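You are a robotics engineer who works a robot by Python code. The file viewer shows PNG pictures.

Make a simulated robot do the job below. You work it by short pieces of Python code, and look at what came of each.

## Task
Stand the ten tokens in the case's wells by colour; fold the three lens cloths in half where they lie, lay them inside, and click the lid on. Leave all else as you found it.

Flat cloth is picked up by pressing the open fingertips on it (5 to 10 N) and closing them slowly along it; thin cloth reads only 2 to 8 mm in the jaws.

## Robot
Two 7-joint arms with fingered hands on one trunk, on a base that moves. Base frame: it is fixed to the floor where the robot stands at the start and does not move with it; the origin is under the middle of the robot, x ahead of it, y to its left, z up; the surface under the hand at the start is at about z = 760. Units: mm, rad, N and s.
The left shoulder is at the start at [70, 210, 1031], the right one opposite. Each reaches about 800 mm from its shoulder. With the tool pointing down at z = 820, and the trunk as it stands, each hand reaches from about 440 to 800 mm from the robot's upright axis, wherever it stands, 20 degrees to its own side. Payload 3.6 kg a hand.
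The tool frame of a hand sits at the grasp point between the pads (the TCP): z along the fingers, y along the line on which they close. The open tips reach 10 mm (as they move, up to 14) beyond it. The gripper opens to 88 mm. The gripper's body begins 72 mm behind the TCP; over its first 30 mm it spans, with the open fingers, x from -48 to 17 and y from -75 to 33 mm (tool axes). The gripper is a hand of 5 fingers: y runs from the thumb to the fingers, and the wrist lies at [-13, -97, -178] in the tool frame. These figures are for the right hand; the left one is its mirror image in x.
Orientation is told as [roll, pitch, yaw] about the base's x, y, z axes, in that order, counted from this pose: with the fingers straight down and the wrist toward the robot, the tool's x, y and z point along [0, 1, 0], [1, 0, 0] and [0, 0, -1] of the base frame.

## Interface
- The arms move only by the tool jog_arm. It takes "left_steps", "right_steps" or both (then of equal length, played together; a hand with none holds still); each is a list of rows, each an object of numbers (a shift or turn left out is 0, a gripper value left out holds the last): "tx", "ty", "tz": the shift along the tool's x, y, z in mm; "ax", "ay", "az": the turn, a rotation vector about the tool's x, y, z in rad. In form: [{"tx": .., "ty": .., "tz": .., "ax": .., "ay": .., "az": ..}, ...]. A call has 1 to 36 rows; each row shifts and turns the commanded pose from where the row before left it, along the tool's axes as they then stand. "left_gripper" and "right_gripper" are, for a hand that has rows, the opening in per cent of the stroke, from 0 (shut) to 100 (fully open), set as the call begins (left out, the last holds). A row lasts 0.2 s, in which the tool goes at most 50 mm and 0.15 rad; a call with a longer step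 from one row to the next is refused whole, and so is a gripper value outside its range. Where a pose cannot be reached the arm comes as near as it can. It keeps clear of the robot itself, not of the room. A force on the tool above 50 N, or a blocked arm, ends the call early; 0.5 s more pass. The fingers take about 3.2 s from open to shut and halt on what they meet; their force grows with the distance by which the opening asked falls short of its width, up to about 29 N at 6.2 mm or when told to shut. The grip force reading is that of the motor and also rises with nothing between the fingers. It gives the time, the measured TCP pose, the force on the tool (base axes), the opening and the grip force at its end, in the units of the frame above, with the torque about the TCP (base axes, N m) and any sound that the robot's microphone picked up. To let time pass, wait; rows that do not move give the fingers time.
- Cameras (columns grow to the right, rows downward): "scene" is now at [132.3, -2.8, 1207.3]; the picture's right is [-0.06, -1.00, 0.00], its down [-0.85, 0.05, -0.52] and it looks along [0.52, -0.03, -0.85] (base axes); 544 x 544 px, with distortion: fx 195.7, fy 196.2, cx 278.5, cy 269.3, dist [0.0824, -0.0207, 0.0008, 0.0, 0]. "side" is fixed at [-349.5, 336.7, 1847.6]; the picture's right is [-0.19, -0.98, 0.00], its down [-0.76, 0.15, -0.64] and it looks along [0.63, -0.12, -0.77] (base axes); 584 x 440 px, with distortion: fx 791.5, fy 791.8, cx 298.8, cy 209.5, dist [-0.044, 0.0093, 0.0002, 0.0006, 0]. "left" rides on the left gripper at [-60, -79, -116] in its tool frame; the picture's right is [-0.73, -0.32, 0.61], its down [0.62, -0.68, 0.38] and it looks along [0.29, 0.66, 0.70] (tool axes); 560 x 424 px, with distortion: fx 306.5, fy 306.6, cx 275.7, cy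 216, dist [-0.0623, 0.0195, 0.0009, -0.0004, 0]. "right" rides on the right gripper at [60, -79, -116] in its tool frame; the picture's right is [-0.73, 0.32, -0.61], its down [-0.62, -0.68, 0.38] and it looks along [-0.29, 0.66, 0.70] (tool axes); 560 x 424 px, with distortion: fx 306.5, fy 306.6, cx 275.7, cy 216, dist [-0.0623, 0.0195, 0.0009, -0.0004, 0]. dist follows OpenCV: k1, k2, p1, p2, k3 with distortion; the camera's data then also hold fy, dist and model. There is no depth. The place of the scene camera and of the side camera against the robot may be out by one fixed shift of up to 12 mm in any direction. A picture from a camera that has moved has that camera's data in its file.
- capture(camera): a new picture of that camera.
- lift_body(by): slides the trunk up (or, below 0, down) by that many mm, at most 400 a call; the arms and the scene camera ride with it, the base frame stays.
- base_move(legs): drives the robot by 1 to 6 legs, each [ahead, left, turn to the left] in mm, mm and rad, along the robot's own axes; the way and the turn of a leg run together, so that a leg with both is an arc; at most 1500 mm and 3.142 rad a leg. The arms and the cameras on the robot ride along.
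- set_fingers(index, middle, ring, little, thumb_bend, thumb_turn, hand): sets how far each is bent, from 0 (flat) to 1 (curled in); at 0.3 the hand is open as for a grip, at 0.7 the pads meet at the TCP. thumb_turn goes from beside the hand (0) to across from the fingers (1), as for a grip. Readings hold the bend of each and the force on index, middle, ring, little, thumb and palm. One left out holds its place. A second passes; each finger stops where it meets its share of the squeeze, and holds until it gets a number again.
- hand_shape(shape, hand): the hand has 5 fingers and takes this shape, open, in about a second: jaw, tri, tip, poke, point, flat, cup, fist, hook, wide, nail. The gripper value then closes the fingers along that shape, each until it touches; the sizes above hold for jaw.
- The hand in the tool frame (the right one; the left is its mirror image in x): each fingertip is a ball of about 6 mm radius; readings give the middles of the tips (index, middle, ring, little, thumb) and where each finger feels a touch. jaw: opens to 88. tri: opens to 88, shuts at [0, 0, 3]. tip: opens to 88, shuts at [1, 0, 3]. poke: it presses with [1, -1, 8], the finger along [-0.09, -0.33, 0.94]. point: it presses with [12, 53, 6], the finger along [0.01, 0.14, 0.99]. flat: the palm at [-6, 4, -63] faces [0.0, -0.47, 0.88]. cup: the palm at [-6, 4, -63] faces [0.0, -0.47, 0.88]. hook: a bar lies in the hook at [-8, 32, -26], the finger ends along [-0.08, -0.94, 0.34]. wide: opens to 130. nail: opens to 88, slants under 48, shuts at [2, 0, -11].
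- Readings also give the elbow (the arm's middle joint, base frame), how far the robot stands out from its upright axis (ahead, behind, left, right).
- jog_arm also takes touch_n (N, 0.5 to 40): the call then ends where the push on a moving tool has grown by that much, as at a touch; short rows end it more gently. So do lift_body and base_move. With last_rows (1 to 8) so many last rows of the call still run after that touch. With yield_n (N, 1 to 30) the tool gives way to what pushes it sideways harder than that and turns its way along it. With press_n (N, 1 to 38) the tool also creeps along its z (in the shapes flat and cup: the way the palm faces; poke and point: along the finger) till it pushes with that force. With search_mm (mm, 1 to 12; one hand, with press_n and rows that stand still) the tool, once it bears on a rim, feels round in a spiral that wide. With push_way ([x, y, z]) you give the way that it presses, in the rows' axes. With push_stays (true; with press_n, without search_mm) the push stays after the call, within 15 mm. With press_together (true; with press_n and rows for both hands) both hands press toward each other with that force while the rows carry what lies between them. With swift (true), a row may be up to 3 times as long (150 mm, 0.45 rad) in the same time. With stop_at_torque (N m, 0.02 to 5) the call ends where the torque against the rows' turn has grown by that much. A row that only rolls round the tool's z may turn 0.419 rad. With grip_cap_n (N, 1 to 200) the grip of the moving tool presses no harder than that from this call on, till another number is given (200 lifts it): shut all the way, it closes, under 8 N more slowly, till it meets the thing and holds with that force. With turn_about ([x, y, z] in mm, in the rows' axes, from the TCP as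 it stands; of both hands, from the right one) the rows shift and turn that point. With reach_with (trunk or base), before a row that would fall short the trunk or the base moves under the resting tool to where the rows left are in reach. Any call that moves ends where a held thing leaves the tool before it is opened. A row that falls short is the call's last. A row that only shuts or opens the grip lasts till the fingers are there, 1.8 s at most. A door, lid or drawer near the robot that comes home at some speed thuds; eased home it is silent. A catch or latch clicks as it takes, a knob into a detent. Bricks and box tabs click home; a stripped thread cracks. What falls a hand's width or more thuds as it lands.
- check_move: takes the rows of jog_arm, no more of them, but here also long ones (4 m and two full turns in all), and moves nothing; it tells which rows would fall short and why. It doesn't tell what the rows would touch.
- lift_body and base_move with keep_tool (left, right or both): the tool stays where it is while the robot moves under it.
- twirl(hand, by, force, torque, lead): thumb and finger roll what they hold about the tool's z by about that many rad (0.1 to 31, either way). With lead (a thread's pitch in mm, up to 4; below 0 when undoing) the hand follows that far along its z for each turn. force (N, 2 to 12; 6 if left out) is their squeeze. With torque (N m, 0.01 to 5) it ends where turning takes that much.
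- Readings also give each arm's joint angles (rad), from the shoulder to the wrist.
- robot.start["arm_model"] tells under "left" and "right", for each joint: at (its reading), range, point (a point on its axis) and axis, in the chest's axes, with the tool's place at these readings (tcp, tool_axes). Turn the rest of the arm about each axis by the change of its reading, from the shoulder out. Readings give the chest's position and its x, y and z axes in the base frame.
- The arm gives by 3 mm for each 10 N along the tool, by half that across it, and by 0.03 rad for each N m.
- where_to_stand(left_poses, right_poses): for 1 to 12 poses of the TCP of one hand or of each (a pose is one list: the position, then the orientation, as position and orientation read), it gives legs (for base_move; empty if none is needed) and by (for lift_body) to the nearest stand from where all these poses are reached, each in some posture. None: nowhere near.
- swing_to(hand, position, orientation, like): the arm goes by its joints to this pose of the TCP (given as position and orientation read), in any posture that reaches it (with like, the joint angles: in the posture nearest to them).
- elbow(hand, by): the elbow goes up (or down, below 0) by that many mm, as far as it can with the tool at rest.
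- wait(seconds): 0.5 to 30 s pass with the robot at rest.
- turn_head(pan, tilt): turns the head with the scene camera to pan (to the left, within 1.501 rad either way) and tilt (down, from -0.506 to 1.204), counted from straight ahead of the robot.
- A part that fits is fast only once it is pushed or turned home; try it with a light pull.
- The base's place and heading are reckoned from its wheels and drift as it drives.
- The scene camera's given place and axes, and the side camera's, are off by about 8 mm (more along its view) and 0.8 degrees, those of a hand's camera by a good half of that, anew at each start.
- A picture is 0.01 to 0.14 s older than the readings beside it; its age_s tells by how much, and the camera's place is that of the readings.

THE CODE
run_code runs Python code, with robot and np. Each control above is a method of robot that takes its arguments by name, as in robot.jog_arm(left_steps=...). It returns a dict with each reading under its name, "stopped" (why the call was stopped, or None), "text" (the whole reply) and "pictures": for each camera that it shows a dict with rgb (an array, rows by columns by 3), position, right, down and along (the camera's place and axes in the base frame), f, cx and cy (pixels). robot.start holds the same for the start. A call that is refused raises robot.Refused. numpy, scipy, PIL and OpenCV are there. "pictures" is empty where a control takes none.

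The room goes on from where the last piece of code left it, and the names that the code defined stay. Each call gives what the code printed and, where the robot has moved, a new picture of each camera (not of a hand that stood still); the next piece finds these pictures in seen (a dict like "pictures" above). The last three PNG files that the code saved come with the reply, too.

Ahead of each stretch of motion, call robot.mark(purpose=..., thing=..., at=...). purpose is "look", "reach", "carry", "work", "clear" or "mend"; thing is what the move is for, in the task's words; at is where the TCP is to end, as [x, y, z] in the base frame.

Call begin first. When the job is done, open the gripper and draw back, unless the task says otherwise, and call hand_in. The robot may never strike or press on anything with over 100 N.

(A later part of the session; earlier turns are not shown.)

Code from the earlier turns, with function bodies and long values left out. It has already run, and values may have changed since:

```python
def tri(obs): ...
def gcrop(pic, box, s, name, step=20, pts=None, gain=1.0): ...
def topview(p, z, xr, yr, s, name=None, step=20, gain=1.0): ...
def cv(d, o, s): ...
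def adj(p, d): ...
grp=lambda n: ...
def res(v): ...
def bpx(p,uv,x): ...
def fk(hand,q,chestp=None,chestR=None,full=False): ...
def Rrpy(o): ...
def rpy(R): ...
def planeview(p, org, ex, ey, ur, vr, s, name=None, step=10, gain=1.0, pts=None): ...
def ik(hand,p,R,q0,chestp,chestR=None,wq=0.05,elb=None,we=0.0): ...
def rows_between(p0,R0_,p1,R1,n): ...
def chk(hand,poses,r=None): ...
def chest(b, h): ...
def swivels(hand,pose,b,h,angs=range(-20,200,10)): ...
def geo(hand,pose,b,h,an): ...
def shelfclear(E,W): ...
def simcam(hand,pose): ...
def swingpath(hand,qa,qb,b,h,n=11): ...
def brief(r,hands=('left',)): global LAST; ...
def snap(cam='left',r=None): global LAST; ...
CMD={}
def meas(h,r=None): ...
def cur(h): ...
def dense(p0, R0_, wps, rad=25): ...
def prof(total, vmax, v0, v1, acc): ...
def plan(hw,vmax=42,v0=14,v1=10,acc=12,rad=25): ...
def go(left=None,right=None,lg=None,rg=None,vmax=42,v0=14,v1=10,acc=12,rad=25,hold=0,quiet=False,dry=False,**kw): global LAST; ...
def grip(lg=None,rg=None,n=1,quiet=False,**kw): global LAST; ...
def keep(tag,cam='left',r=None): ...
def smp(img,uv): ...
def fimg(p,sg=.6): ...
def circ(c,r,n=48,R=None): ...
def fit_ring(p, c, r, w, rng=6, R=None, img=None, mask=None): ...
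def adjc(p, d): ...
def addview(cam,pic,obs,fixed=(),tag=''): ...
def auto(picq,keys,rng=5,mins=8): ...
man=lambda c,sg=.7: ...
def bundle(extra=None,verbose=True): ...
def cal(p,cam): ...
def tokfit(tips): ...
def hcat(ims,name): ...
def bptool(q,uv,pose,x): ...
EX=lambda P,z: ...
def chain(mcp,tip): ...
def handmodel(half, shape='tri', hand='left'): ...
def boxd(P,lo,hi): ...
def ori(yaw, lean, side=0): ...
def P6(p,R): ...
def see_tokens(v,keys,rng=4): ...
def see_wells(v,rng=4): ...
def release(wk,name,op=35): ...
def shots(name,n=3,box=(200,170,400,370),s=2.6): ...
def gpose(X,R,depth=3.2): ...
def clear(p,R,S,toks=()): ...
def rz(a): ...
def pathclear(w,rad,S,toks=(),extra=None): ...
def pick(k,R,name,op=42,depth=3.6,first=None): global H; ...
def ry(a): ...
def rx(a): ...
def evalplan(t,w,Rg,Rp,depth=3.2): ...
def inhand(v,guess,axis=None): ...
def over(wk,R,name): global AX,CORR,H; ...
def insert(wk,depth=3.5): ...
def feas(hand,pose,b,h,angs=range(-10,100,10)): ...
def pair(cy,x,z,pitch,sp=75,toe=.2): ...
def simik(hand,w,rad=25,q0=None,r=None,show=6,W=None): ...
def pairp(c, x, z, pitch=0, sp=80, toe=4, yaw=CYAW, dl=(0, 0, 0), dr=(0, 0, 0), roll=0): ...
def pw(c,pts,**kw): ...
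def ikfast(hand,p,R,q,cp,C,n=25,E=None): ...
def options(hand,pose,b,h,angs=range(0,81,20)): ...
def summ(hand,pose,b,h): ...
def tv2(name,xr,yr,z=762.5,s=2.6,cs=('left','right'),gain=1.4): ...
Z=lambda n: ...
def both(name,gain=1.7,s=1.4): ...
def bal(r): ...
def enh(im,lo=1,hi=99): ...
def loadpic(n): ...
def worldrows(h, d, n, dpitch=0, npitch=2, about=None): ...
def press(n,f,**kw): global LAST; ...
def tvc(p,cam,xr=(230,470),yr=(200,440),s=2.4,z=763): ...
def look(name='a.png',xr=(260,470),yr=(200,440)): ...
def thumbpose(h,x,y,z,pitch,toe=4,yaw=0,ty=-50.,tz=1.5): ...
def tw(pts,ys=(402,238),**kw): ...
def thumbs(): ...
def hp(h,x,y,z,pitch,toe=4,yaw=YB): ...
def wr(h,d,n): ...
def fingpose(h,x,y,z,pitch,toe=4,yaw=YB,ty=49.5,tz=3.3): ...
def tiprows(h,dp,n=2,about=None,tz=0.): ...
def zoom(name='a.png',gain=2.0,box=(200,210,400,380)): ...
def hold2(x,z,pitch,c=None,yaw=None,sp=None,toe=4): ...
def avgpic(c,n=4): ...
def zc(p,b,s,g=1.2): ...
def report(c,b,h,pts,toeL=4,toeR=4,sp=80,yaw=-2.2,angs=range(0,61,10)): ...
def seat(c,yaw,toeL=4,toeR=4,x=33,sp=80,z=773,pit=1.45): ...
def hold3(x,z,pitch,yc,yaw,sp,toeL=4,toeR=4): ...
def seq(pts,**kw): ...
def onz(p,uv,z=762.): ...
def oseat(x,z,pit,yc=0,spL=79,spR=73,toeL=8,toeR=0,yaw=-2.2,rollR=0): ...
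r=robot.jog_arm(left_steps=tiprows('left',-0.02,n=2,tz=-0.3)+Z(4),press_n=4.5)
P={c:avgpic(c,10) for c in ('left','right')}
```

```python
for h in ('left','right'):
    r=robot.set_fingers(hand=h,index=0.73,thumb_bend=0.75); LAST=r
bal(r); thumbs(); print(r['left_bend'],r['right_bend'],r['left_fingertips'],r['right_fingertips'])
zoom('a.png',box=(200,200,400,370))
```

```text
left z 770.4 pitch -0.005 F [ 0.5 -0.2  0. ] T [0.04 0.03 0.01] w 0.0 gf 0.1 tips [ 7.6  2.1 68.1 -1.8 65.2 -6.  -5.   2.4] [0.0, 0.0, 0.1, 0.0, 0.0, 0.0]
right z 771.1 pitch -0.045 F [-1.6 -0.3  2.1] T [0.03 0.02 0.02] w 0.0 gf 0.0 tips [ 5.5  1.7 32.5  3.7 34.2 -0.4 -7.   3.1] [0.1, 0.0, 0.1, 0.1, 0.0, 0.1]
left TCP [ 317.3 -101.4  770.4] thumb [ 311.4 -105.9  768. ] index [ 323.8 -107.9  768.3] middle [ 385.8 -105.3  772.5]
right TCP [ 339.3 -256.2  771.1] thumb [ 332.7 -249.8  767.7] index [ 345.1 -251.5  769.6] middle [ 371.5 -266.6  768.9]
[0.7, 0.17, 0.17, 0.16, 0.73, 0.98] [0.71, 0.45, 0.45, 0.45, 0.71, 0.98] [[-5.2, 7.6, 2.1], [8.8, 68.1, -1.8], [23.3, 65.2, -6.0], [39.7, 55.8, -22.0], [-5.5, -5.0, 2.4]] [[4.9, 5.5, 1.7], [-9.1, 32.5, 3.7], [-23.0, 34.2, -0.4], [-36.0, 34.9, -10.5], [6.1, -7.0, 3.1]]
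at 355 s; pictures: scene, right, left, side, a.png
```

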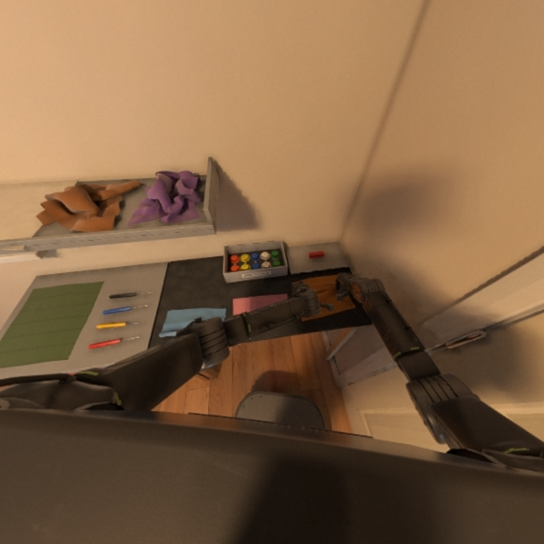

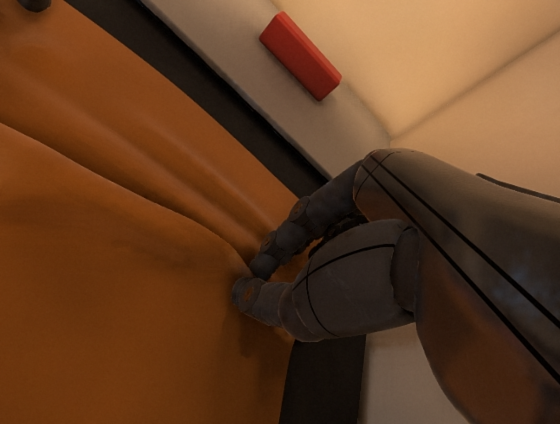

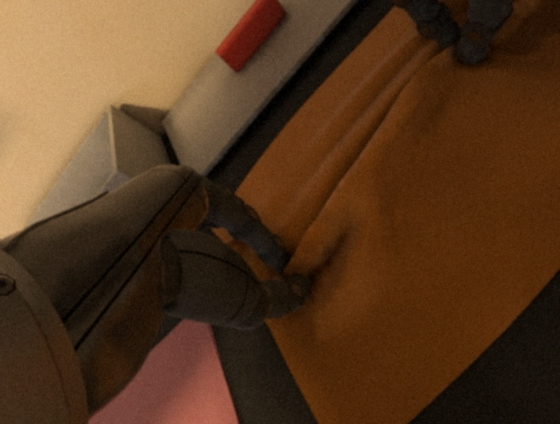

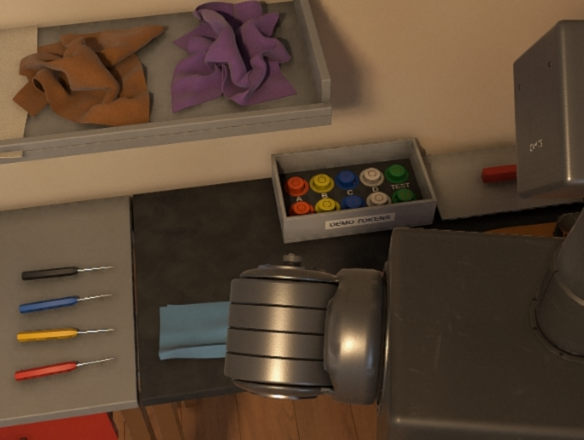

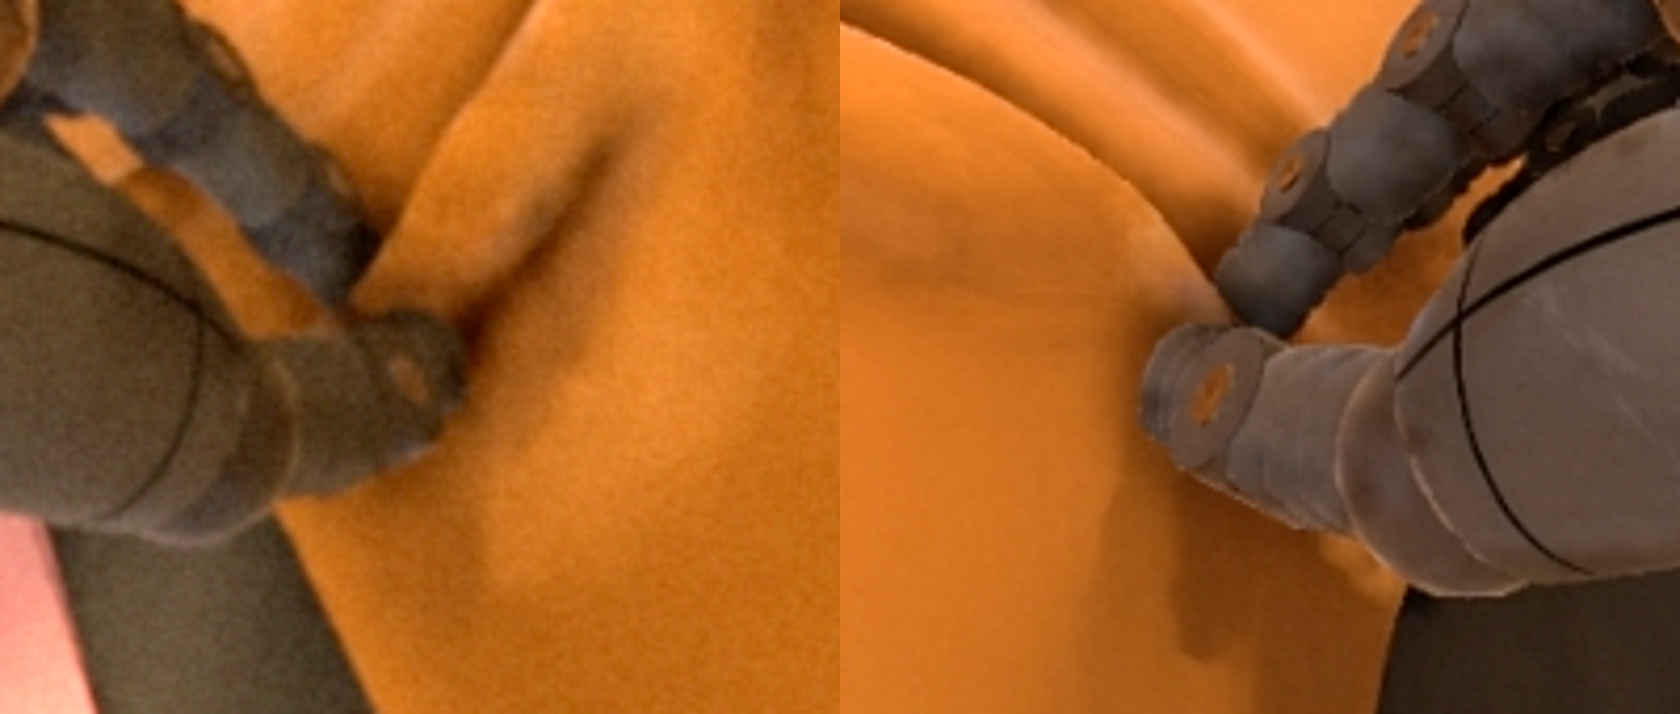

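```python
CMD.clear(); pl,Rl=meas('left'); pr,Rr=meas('right')
robot.mark(purpose='work',thing='orange lens cloth',at=[float(v) for v in pr+[0,0,28]])
r=go(left=[P6(pl+[6,0,28],Rl)],right=[P6(pr+[0,1,28],Rr)],vmax=9,v0=4,v1=6,acc=4)
print(r['left_fingertips'],r['right_fingertips'])
ps=look('a.png',xr=(220,460),yr=(-310,-50))
```

```text
t 356.3 stopped=None
 left p [324.0, -101.2, 798.3] o [0.0, -0.005, -0.185] F [0.4, 0.5, 0.3] T [-0.07, 0.06, -0.07] w 0.0 gf 0.0 ff [0.1, 0.0, 0.0, 0.0, 0.0, 0.0]
   q [0.569, -0.002, -1.169, 1.189, -0.105, -1.211, 1.283] elb [141.0, 204.0, 1036.0]
 right p [340.0, -255.1, 798.4] o [-0.004, -0.045, -0.04] F [0.3, 0.0, -0.1] T [-0.01, 0.04, -0.01] w 0.0 gf 0.0 ff [0.0, 0.1, 0.0, 0.0, 0.0, 0.1]
   q [0.291, 0.365, -0.403, 1.356, 0.393, -0.815, 0.07] elb [-56.0, -252.0, 1018.0]
  left joints allow a turn about the tool's z of: [1.222, -0.349] | right joints allow a turn about the tool's z of: [0.873, -1.396]
[[-5.2, 7.6, 2.1], [8.8, 68.1, -1.8], [23.3, 65.2, -6.0], [39.7, 55.8, -22.0], [-5.5, -5.0, 2.4]] [[4.9, 5.5, 1.7], [-9.1, 32.5, 3.7], [-23.0, 34.2, -0.4], [-36.0, 34.9, -10.5], [6.1, -7.0, 3.1]]
at 356 s; pictures: scene, right, left, side, a.png, b.png
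```

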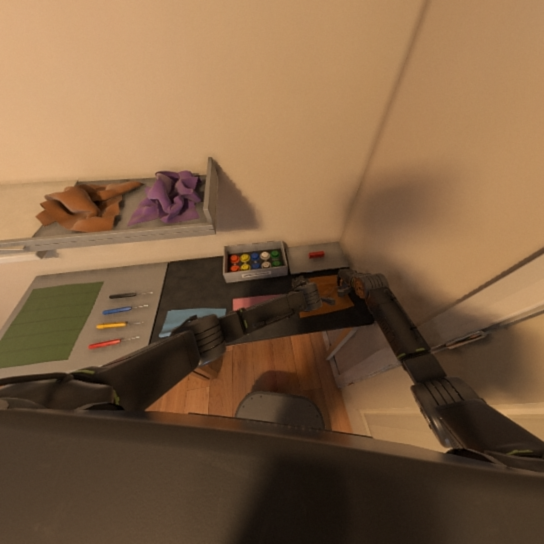

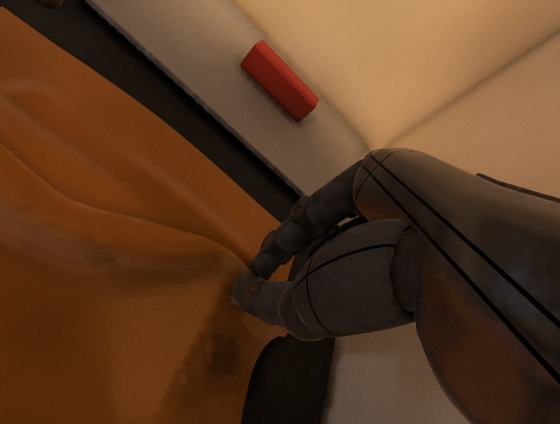

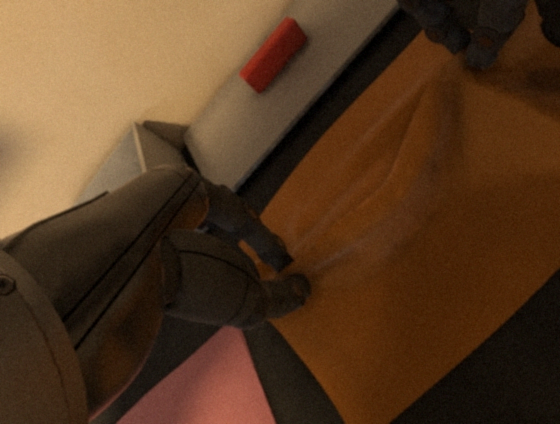

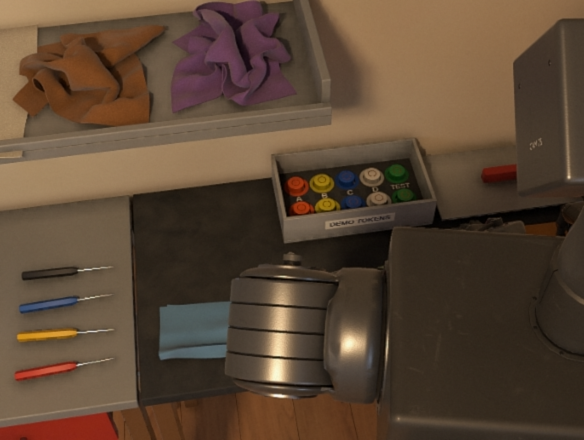

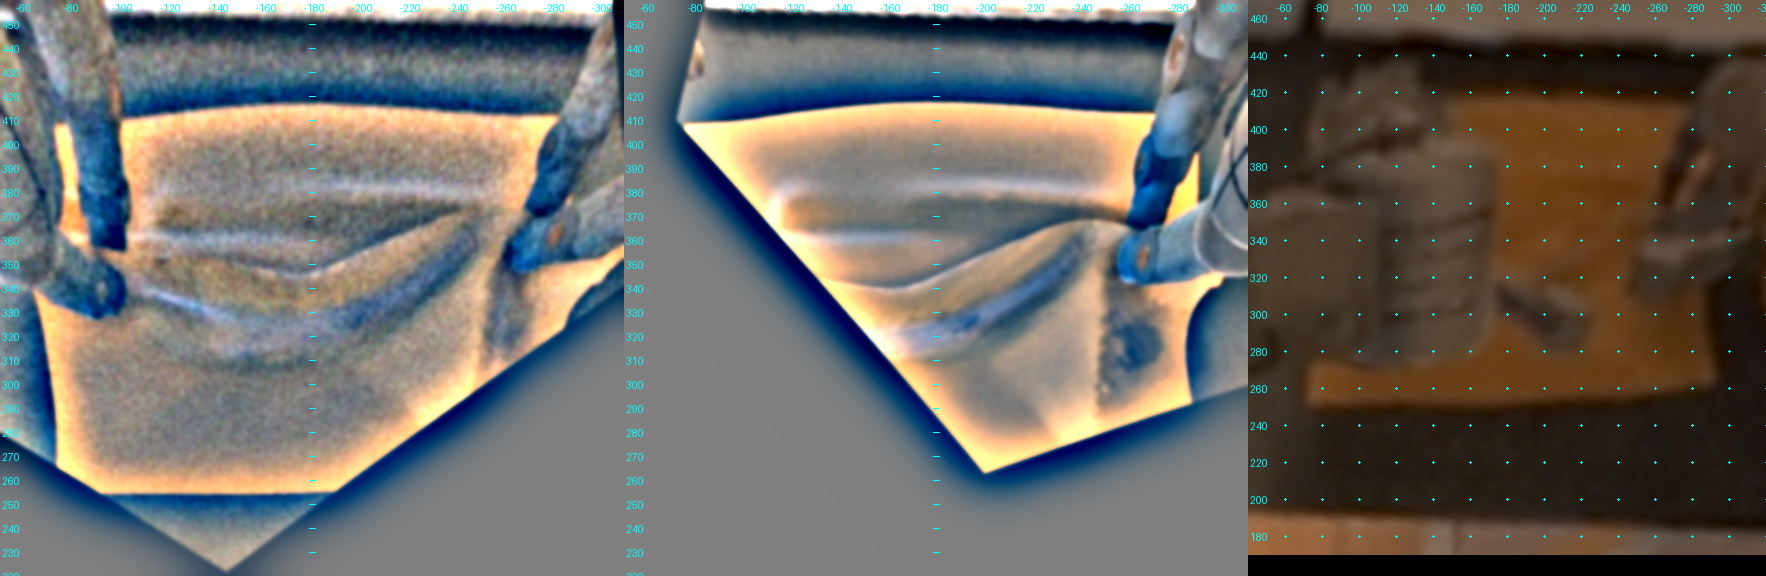

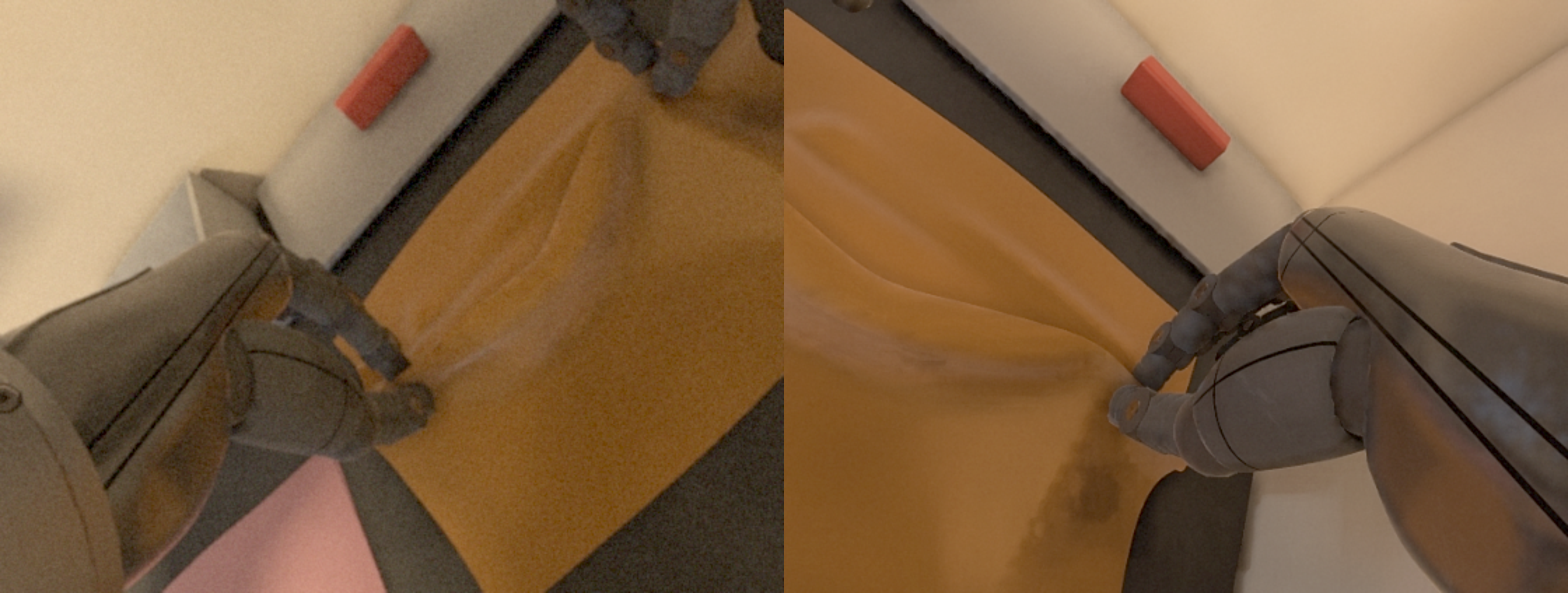

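```python
def oseq(pts,sp=80.3,yaw=-2.2,toeL=8,toeR=0,y0=-175):
    return seq([(x,z,pi,y0-0.036*(x-335),yaw,sp) for x,z,pi in pts],toeL=toeL,toeR=toeR)
W1=oseq([(352,845,7),(392,888,15),(425,896,20)])
W2=oseq([(420,872,20),(392,826,18),(345,803,16),(316,786,15),(306,775.5,14)])
simik('right',W1['right']+W2['right'],show=12); simik('left',W1['left']+W2['left'],show=12)
go(**W1,dry=True)
b=(-146.4,95,-0.271)
for a,q,E in options('right',P6(*meas('right')),b,258,range(0,51,10)): print(a,E,q.round(2))
```

```text
[ 339.3 -255.2  799.1] [ 0.29  0.36 -0.4   1.36  0.39 -0.82  0.07] [ -55.5 -254.  1017.1] err 0.0
    [ 346.8 -255.7  831.9] [ 0.28  0.39 -0.38  1.46  0.39 -0.85  0.09] [ -60.4 -259.8 1018.5] err 0.0
    [ 366.5 -256.5  863.9] [ 0.3   0.39 -0.37  1.5   0.39 -0.83  0.1 ] [ -54.8 -261.6 1021. ] err 0.0
    [ 394.8 -257.5  888. ] [ 0.35  0.36 -0.36  1.47  0.38 -0.77  0.09] [ -40.5 -259.  1024.3] err 0.0
    [ 415.6 -258.3  892.6] [ 0.39  0.34 -0.36  1.4   0.38 -0.68  0.07] [ -28.5 -254.5 1026.7] err 0.0
    [ 418.7 -258.4  881. ] [ 0.39  0.33 -0.37  1.35  0.38 -0.63  0.05] [ -26.2 -251.6 1026.2] err 0.0
    [ 406.7 -257.9  855.3] [ 0.36  0.33 -0.38  1.32  0.38 -0.58  0.04] [ -35.  -249.2 1021.7] err 0.0
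    [ 383.5 -257.1  826. ] [ 0.3   0.34 -0.38  1.32  0.38 -0.53  0.04] [ -52.  -247.7 1015.4] err 0.0
    [ 352.  -256.   807.8] [ 0.21  0.37 -0.37  1.38  0.37 -0.53  0.05] [ -78.5 -248.7 1009.2] err 0.0
    [ 326.3 -255.   793.8] [ 0.13  0.39 -0.35  1.43  0.36 -0.52  0.06] [-100.1 -249.  1005.9] err 0.0
    [ 310.9 -254.5  783.5] [ 0.09  0.4  -0.35  1.44  0.36 -0.51  0.06] [-111.9 -248.7 1004.6] err 0.0
    [ 302.9 -254.2  775.5] [ 0.08  0.4  -0.35  1.44  0.36 -0.5   0.06] [-116.4 -248.4 1004.1] err 0.0
    [ 323.3 -101.4  798.4] [ 0.57 -0.   -1.17  1.19 -0.1  -1.21  1.28] [ 142.1  201.3 1036.7] err 0.0
    [346.3 -97.2 831.9] [ 0.6   0.04 -1.16  1.28 -0.14 -1.26  1.28] [ 153.5  210.1 1041.8] err 0.0
    [372.7 -96.  863.9] [ 0.64  0.06 -1.16  1.32 -0.19 -1.28  1.28] [ 165.4  213.5 1049.7] err 0.0
    [401. -97. 888.] [ 0.69  0.06 -1.16  1.31 -0.24 -1.27  1.28] [ 175.9  212.2 1058.5] err 0.0
    [421.7 -97.8 892.6] [ 0.71  0.06 -1.17  1.25 -0.29 -1.21  1.31] [ 180.6  208.5 1063.6] err 0.0
    [424.8 -97.9 881. ] [ 0.71  0.04 -1.18  1.2  -0.31 -1.18  1.34] [ 178.3  205.2 1062.6] err 0.0
    [412.9 -97.5 855.3] [ 0.68  0.03 -1.2   1.15 -0.34 -1.14  1.39] [ 169.1  202.6 1055.7] err 0.0
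    [389.7 -96.6 826. ] [ 0.63  0.01 -1.23  1.12 -0.37 -1.13  1.44] [ 155.8  201.4 1046. ] err 0.0
    [358.2 -95.5 807.8] [ 0.57  0.01 -1.25  1.15 -0.4  -1.16  1.47] [ 141.8  205.5 1035.4] err 0.0
    [332.4 -94.6 793.8] [ 0.53  0.01 -1.27  1.17 -0.43 -1.18  1.5 ] [ 129.9  208.1 1027.5] err 0.0
    [317.  -94.  783.5] [ 0.5   0.01 -1.28  1.17 -0.44 -1.19  1.52] [ 122.3  208.6 1023.2] err 0.0
    [309.1 -93.7 775.5] [ 0.49  0.   -1.29  1.16 -0.45 -1.18  1.53] [ 118.2  207.7 1021.3] err 0.0
7 rows every row is in reach
left fingertips at the last pose, as now bent (base frame): [[435.0, -104.0, 896.0], [493.0, -100.0, 921.0], [491.0, -85.0, 925.0], [480.0, -67.0, 938.0], [424.0, -103.0, 892.0]]
right fingertips at the last pose, as now bent (base frame): [[428.0, -254.0, 895.0], [455.0, -269.0, 902.0], [454.0, -283.0, 907.0], [451.0, -296.0, 916.0], [418.0, -252.0, 890.0]]
0 [ -39.3 -163.1  996.9] [ 0.2  0.   0.1  1.4  0.2 -0.9 -0.4]
10 [ -47.5 -190.4  998.9] [ 0.2  0.1 -0.1  1.4  0.3 -0.9 -0.2]
20 [ -52.5 -218.  1004.6] [ 0.2  0.2 -0.2  1.4  0.3 -0.9 -0.1]
30 [ -54.2 -244.9 1014. ] [ 0.3  0.3 -0.3  1.4  0.4 -0.8  0. ]
40 [ -52.5 -270.4 1026.7] [ 0.3  0.4 -0.5  1.4  0.4 -0.8  0.2]
50 [ -47.5 -293.8 1042.4] [ 0.4  0.5 -0.7  1.4  0.4 -0.7  0.3]
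at 358 s; pictures: scene, side
```

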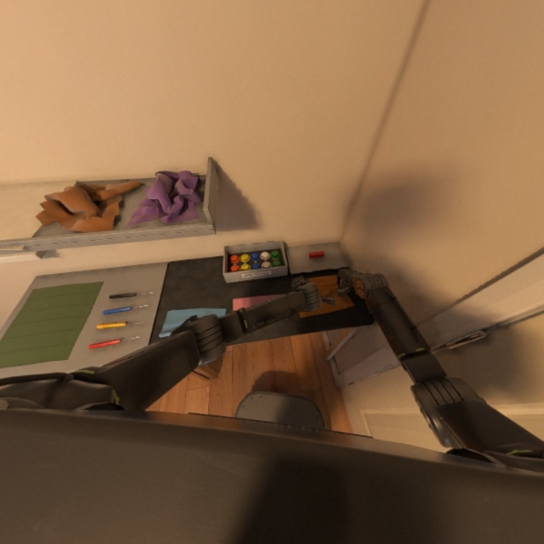

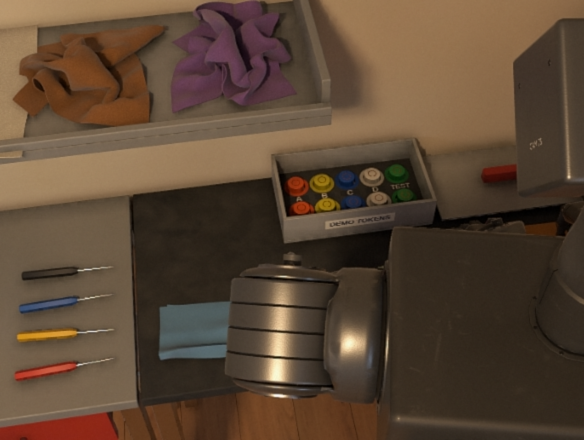

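```python
robot.mark(purpose='work',thing='orange lens cloth',at=[float(v) for v in W1['right'][-1][:3]])
r=robot.elbow(hand='right',by=-12.); CMD.pop('right',None); brief(r,('right',))
W1=oseq([(350,840,7),(390,886,15),(425,896,20)])
r=go(**W1,vmax=24,v0=8,v1=6,acc=6,hold=2)
ps={c:avgpic(c) for c in ('scene','left','right','side')}
hcat([gcrop(ps[c],(0,0,560,424),1.4,None,0,gain=1.7) for c in ('left','right')],'b.png')
hcat([gcrop(ps['scene'],(270,235,380,335),7,None,0,gain=1.4),gcrop(ps['side'],(380,140,584,260),4,None,0,gain=1.4)],'a.png')
```

```text
t 358.6 stopped=None
 right p [340.2, -254.7, 798.4] o [-0.002, -0.045, -0.038] F [0.2, -0.5, 0.0] T [0.03, 0.05, 0.03] w 0.0 gf 0.1 ff [0.0, 0.0, 0.1, 0.0, 0.0, 0.0]
   q [0.265, 0.297, -0.3, 1.356, 0.37, -0.843, -0.03] elb [-56.0, -234.0, 1010.0]
t 361.1 stopped=None
 left p [428.9, -97.4, 895.8] o [0.052, -0.344, -0.185] F [0.1, 0.1, 1.1] T [0.02, 0.1, -0.08] w 0.0 gf 0.0 ff [0.0, 0.1, 0.0, 0.1, 0.0, 0.1]
   q [0.721, 0.052, -1.166, 1.239, -0.291, -1.21, 1.307] elb [182.0, 210.0, 1065.0]
 right p [422.0, -258.8, 895.8] o [0.002, -0.346, -0.04] F [0.6, 0.2, 0.9] T [-0.04, 0.14, -0.07] w 0.0 gf 0.1 ff [0.0, 0.0, 0.0, 0.0, 0.0, 0.0]
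   q [0.379, 0.269, -0.274, 1.393, 0.38, -0.703, -0.037] elb [-24.0, -235.1, 1022.0]
  left joints allow a turn about the tool's z of: [1.396, -0.524] | right joints allow a turn about the tool's z of: [0.698, -1.571]
at 361 s; pictures: scene, right, left, side, b.png, a.png
```

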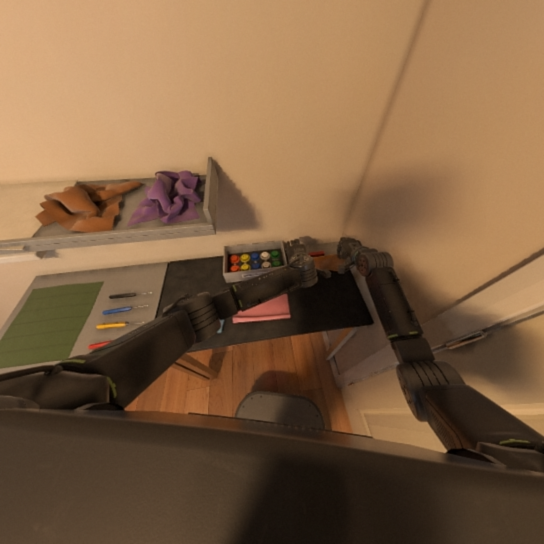

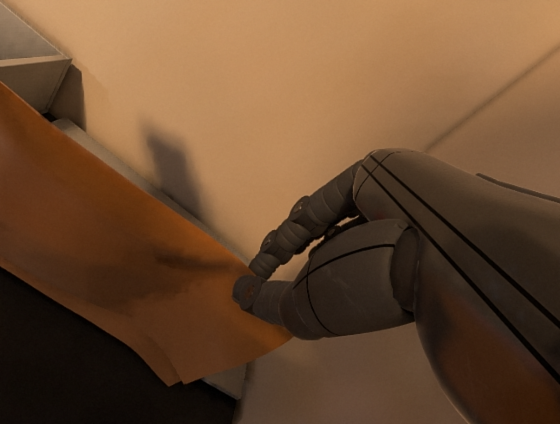

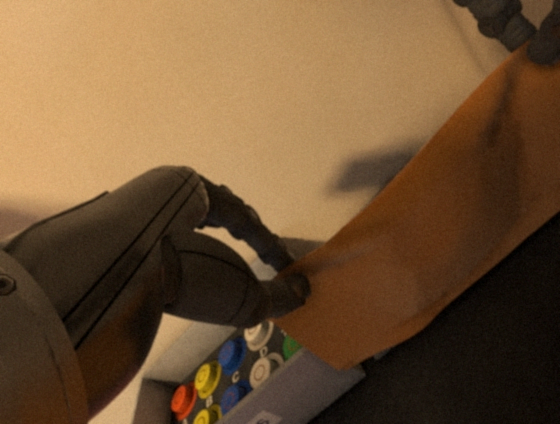

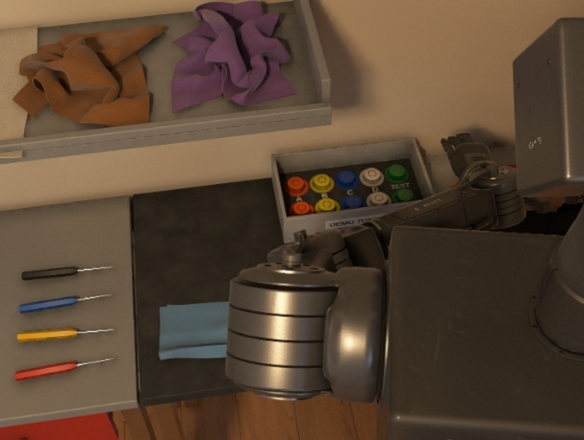

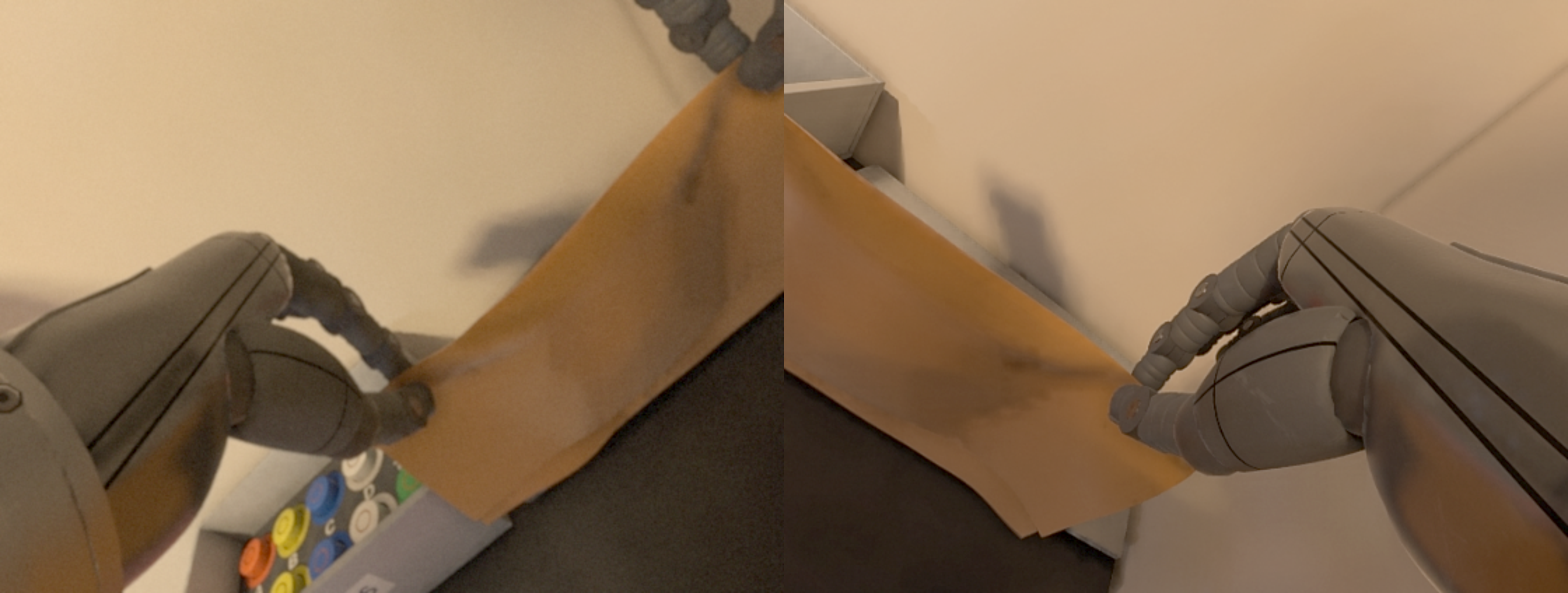

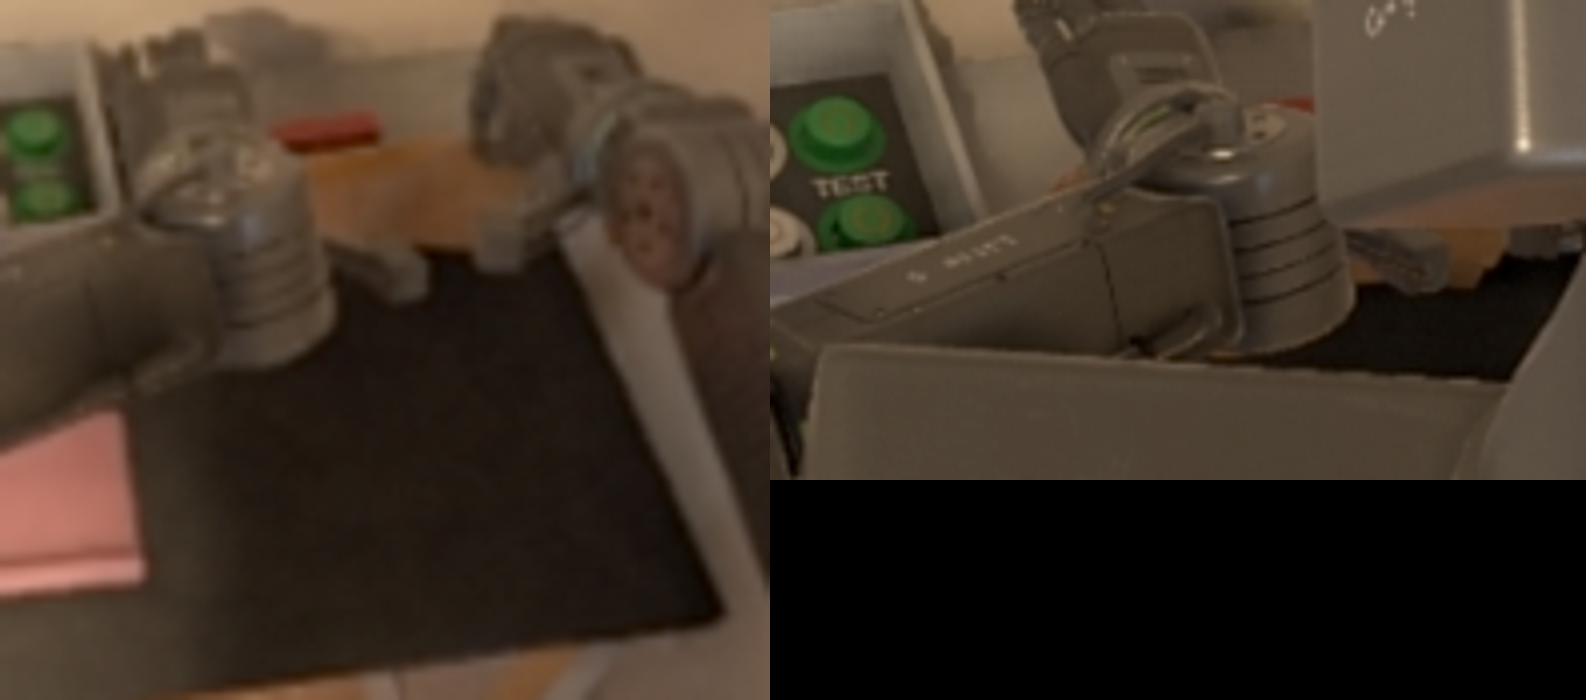

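```python
W2=oseq([(418,870,20),(386,826,18),(336,803,16),(308,786,15),(299,775.5,14)])
go(**W2,dry=True)
robot.mark(purpose='work',thing='orange lens cloth',at=[float(v) for v in W2['right'][-1][:3]])
r=go(**W2,vmax=20,v0=8,v1=5,acc=5,hold=1)
thumbs()
ps=look('a.png',xr=(240,460),yr=(-310,-50))
```

```text
7 rows every row is in reach
left fingertips at the last pose, as now bent (base frame): [[309.0, -99.0, 775.0], [369.0, -96.0, 793.0], [367.0, -81.0, 798.0], [358.0, -63.0, 812.0], [297.0, -98.0, 772.0]]
right fingertips at the last pose, as now bent (base frame): [[301.0, -250.0, 775.0], [328.0, -265.0, 780.0], [328.0, -279.0, 784.0], [326.0, -292.0, 794.0], [290.0, -249.0, 771.0]]
t 366.7 stopped=None
 left p [302.4, -93.5, 775.2] o [0.038, -0.241, -0.18] F [0.8, 0.1, 0.3] T [-0.01, 0.09, -0.08] w 0.0 gf 0.1 ff [0.1, 0.0, 0.0, 0.1, 0.0, 0.1]
   q [0.48, 0.002, -1.309, 1.173, -0.447, -1.206, 1.539] elb [116.0, 211.0, 1020.0]
 right p [295.3, -254.0, 775.7] o [0.0, -0.241, -0.042] F [1.1, -0.3, 1.6] T [0.0, 0.26, 0.01] w 0.0 gf 0.0 ff [0.1, 0.1, 0.0, 0.0, 0.0, 0.1]
   q [0.031, 0.349, -0.262, 1.468, 0.386, -0.527, -0.047] elb [-125.0, -231.0, 998.0]
  left joints allow a turn about the tool's z of: [1.571, -0.349] | right joints allow a turn about the tool's z of: [0.524, -3.142]
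left TCP [302.4 -93.5 775.2] thumb [297.3 -98.1 771.5] index [ 309.3 -100.   774.8] middle [368.5 -96.7 793.5]
right TCP [ 295.3 -254.   775.7] thumb [ 290.6 -247.7  771.5] index [ 301.2 -249.3  775.4] middle [ 327.3 -264.5  779.9]
at 367 s; pictures: scene, right, left, side, a.png, b.png
```

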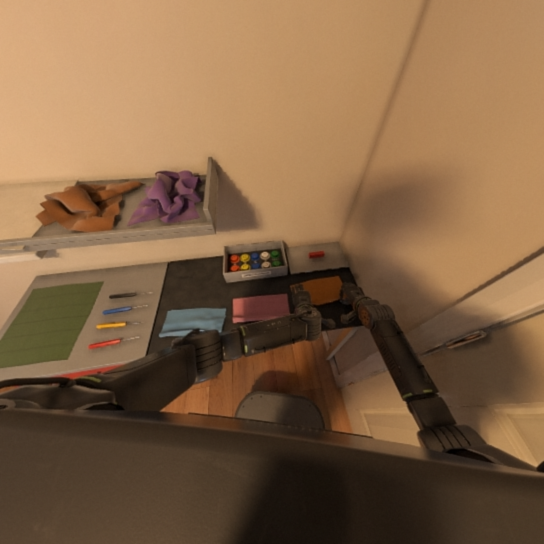

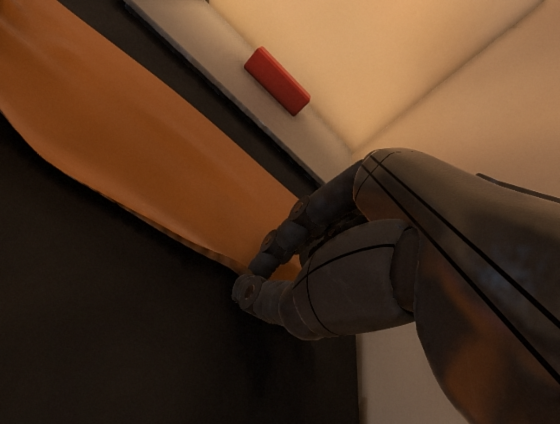

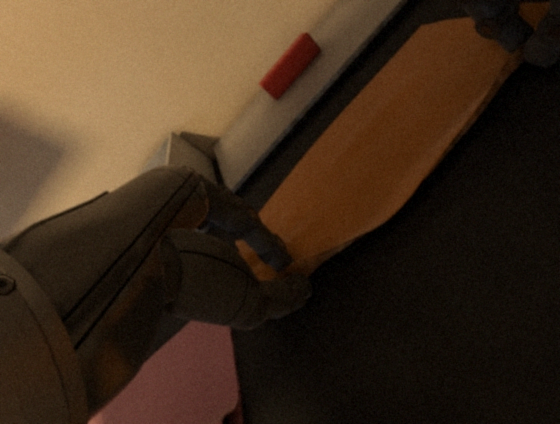

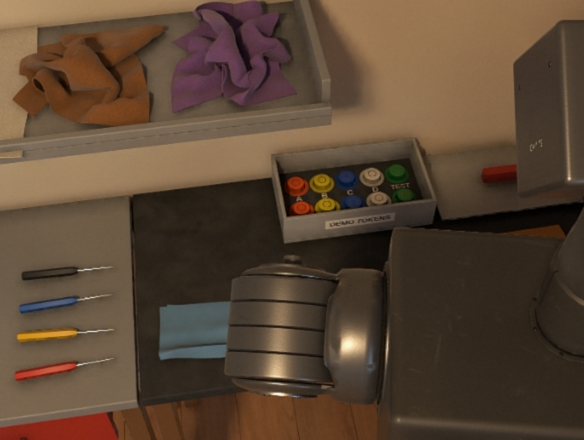

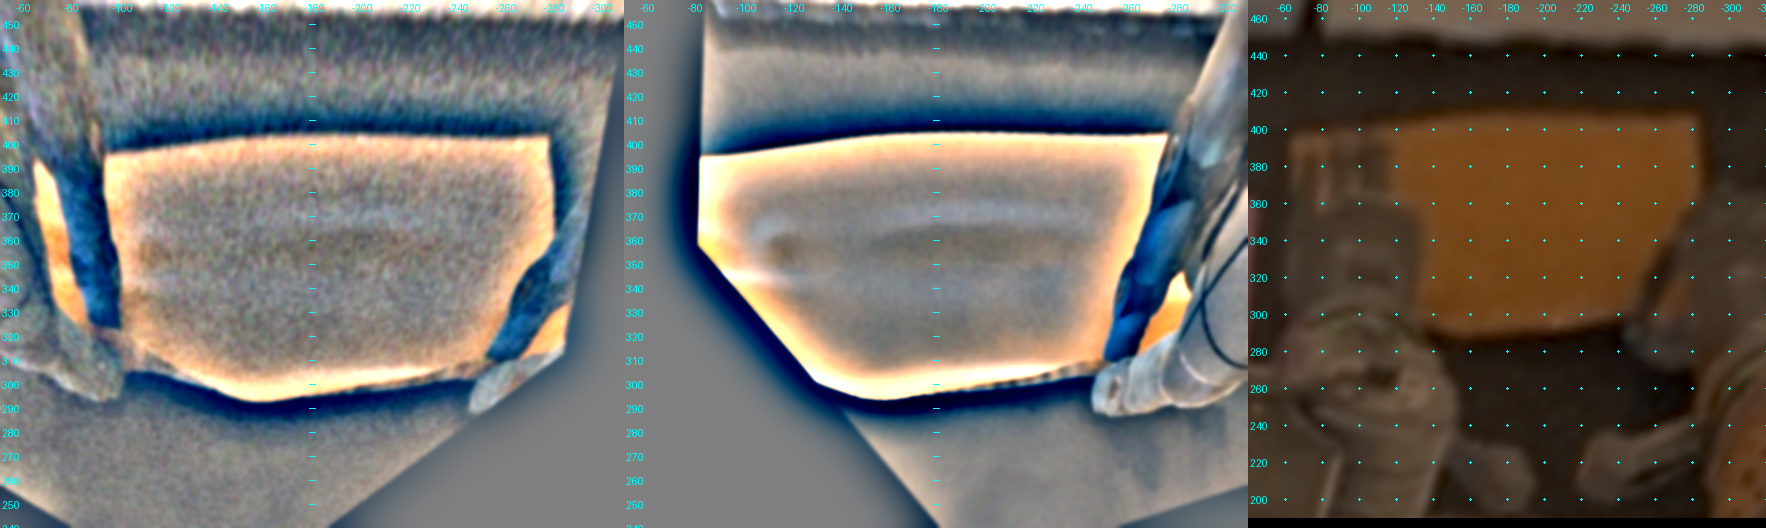

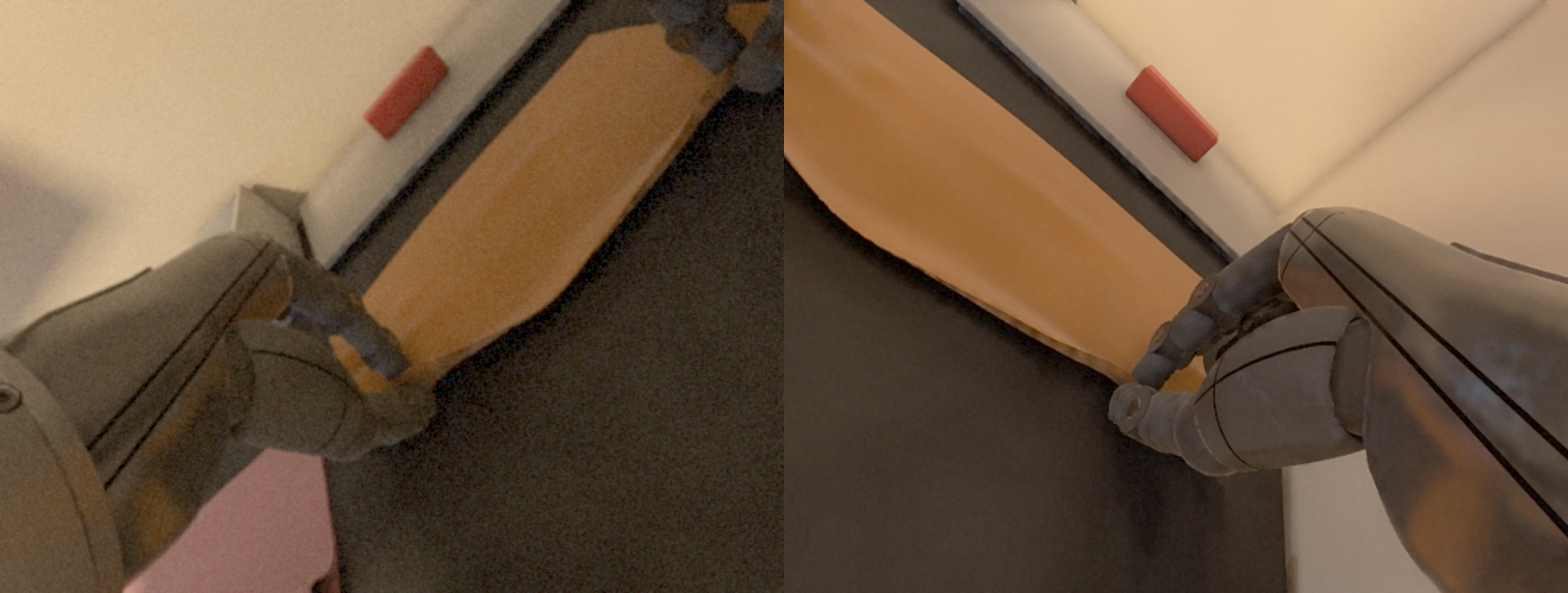

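```python
robot.mark(purpose='clear',thing='orange lens cloth',at=[300.,-248.,797.])
for h in ('left','right'):
    r=robot.set_fingers(hand=h,thumb_bend=0.42); LAST=r
print(r['left_fingertips'],r['right_fingertips'])
pl,Rl=cur('left'); pr,Rr=cur('right')
l1,r1=hold3(308,800,6,-174,-1.0,74,toeL=14,toeR=0)
r=go(left=[P6(pl+[2,0,12],Rl),l1],right=[P6(pr+[2,0,12],Rr),r1],vmax=16,v0=8,v1=8)
for h in ('left','right'):
    r=robot.set_fingers(hand=h,index=0.69,middle=0.69,ring=0.69,little=0.69); LAST=r
print(r['left_fingertips'],r['right_fingertips'])
thumbs()
ps=look('a.png',xr=(240,460),yr=(-310,-50))
```

```text
[[-4.0, 0.0, 0.0], [8.8, 68.1, -1.8], [23.3, 65.2, -6.0], [39.7, 55.8, -22.0], [-2.1, -37.0, 2.8]] [[5.1, 0.1, 0.6], [-9.1, 32.5, 3.7], [-23.0, 34.2, -0.4], [-36.0, 34.9, -10.5], [0.1, -38.5, 2.2]]
t 371.2 stopped=None
 left p [310.2, -100.0, 800.5] o [0.03, -0.103, -0.262] F [0.9, 0.7, 0.3] T [-0.11, 0.14, -0.13] w 22.7 gf 0.0 ff [0.0, 0.0, 0.0, 0.0, 0.0, 0.0]
   q [0.536, 0.038, -1.239, 1.278, -0.216, -1.211, 1.311] elb [135.0, 217.0, 1029.0]
 right p [305.8, -248.3, 799.6] o [0.0, -0.103, -0.023] F [-0.3, -0.4, 0.3] T [0.03, 0.0, 0.02] w 23.4 gf 0.1 ff [0.0, 0.0, 0.0, 0.0, 0.0, 0.0]
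   q [0.119, 0.347, -0.279, 1.522, 0.374, -0.796, -0.014] elb [-101.0, -237.0, 1002.0]
  left joints allow a turn about the tool's z of: [1.222, -0.349] | right joints allow a turn about the tool's z of: [0.873, -1.92]
[[-5.6, 6.5, 3.3], [9.9, 8.5, 4.0], [22.3, 8.2, 0.0], [37.9, 15.0, -7.8], [-2.3, -37.5, 1.7]] [[5.0, 6.5, 3.4], [-9.1, 6.1, 2.0], [-22.9, 7.6, 1.3], [-35.7, 9.3, -9.9], [2.5, -38.4, 1.4]]
left TCP [309.5 -99.8 800. ] thumb [273.1 -92.4 794.4] index [ 314.7 -106.9  797.2] middle [320.6 -92.4 797.2]
right TCP [ 305.9 -248.2  799.6] thumb [ 267.9 -244.8  794.3] index [ 312.8 -243.4  796.9] middle [ 312.  -257.4  798.2]
at 374 s; pictures: scene, right, left, side, a.png, b.png
```

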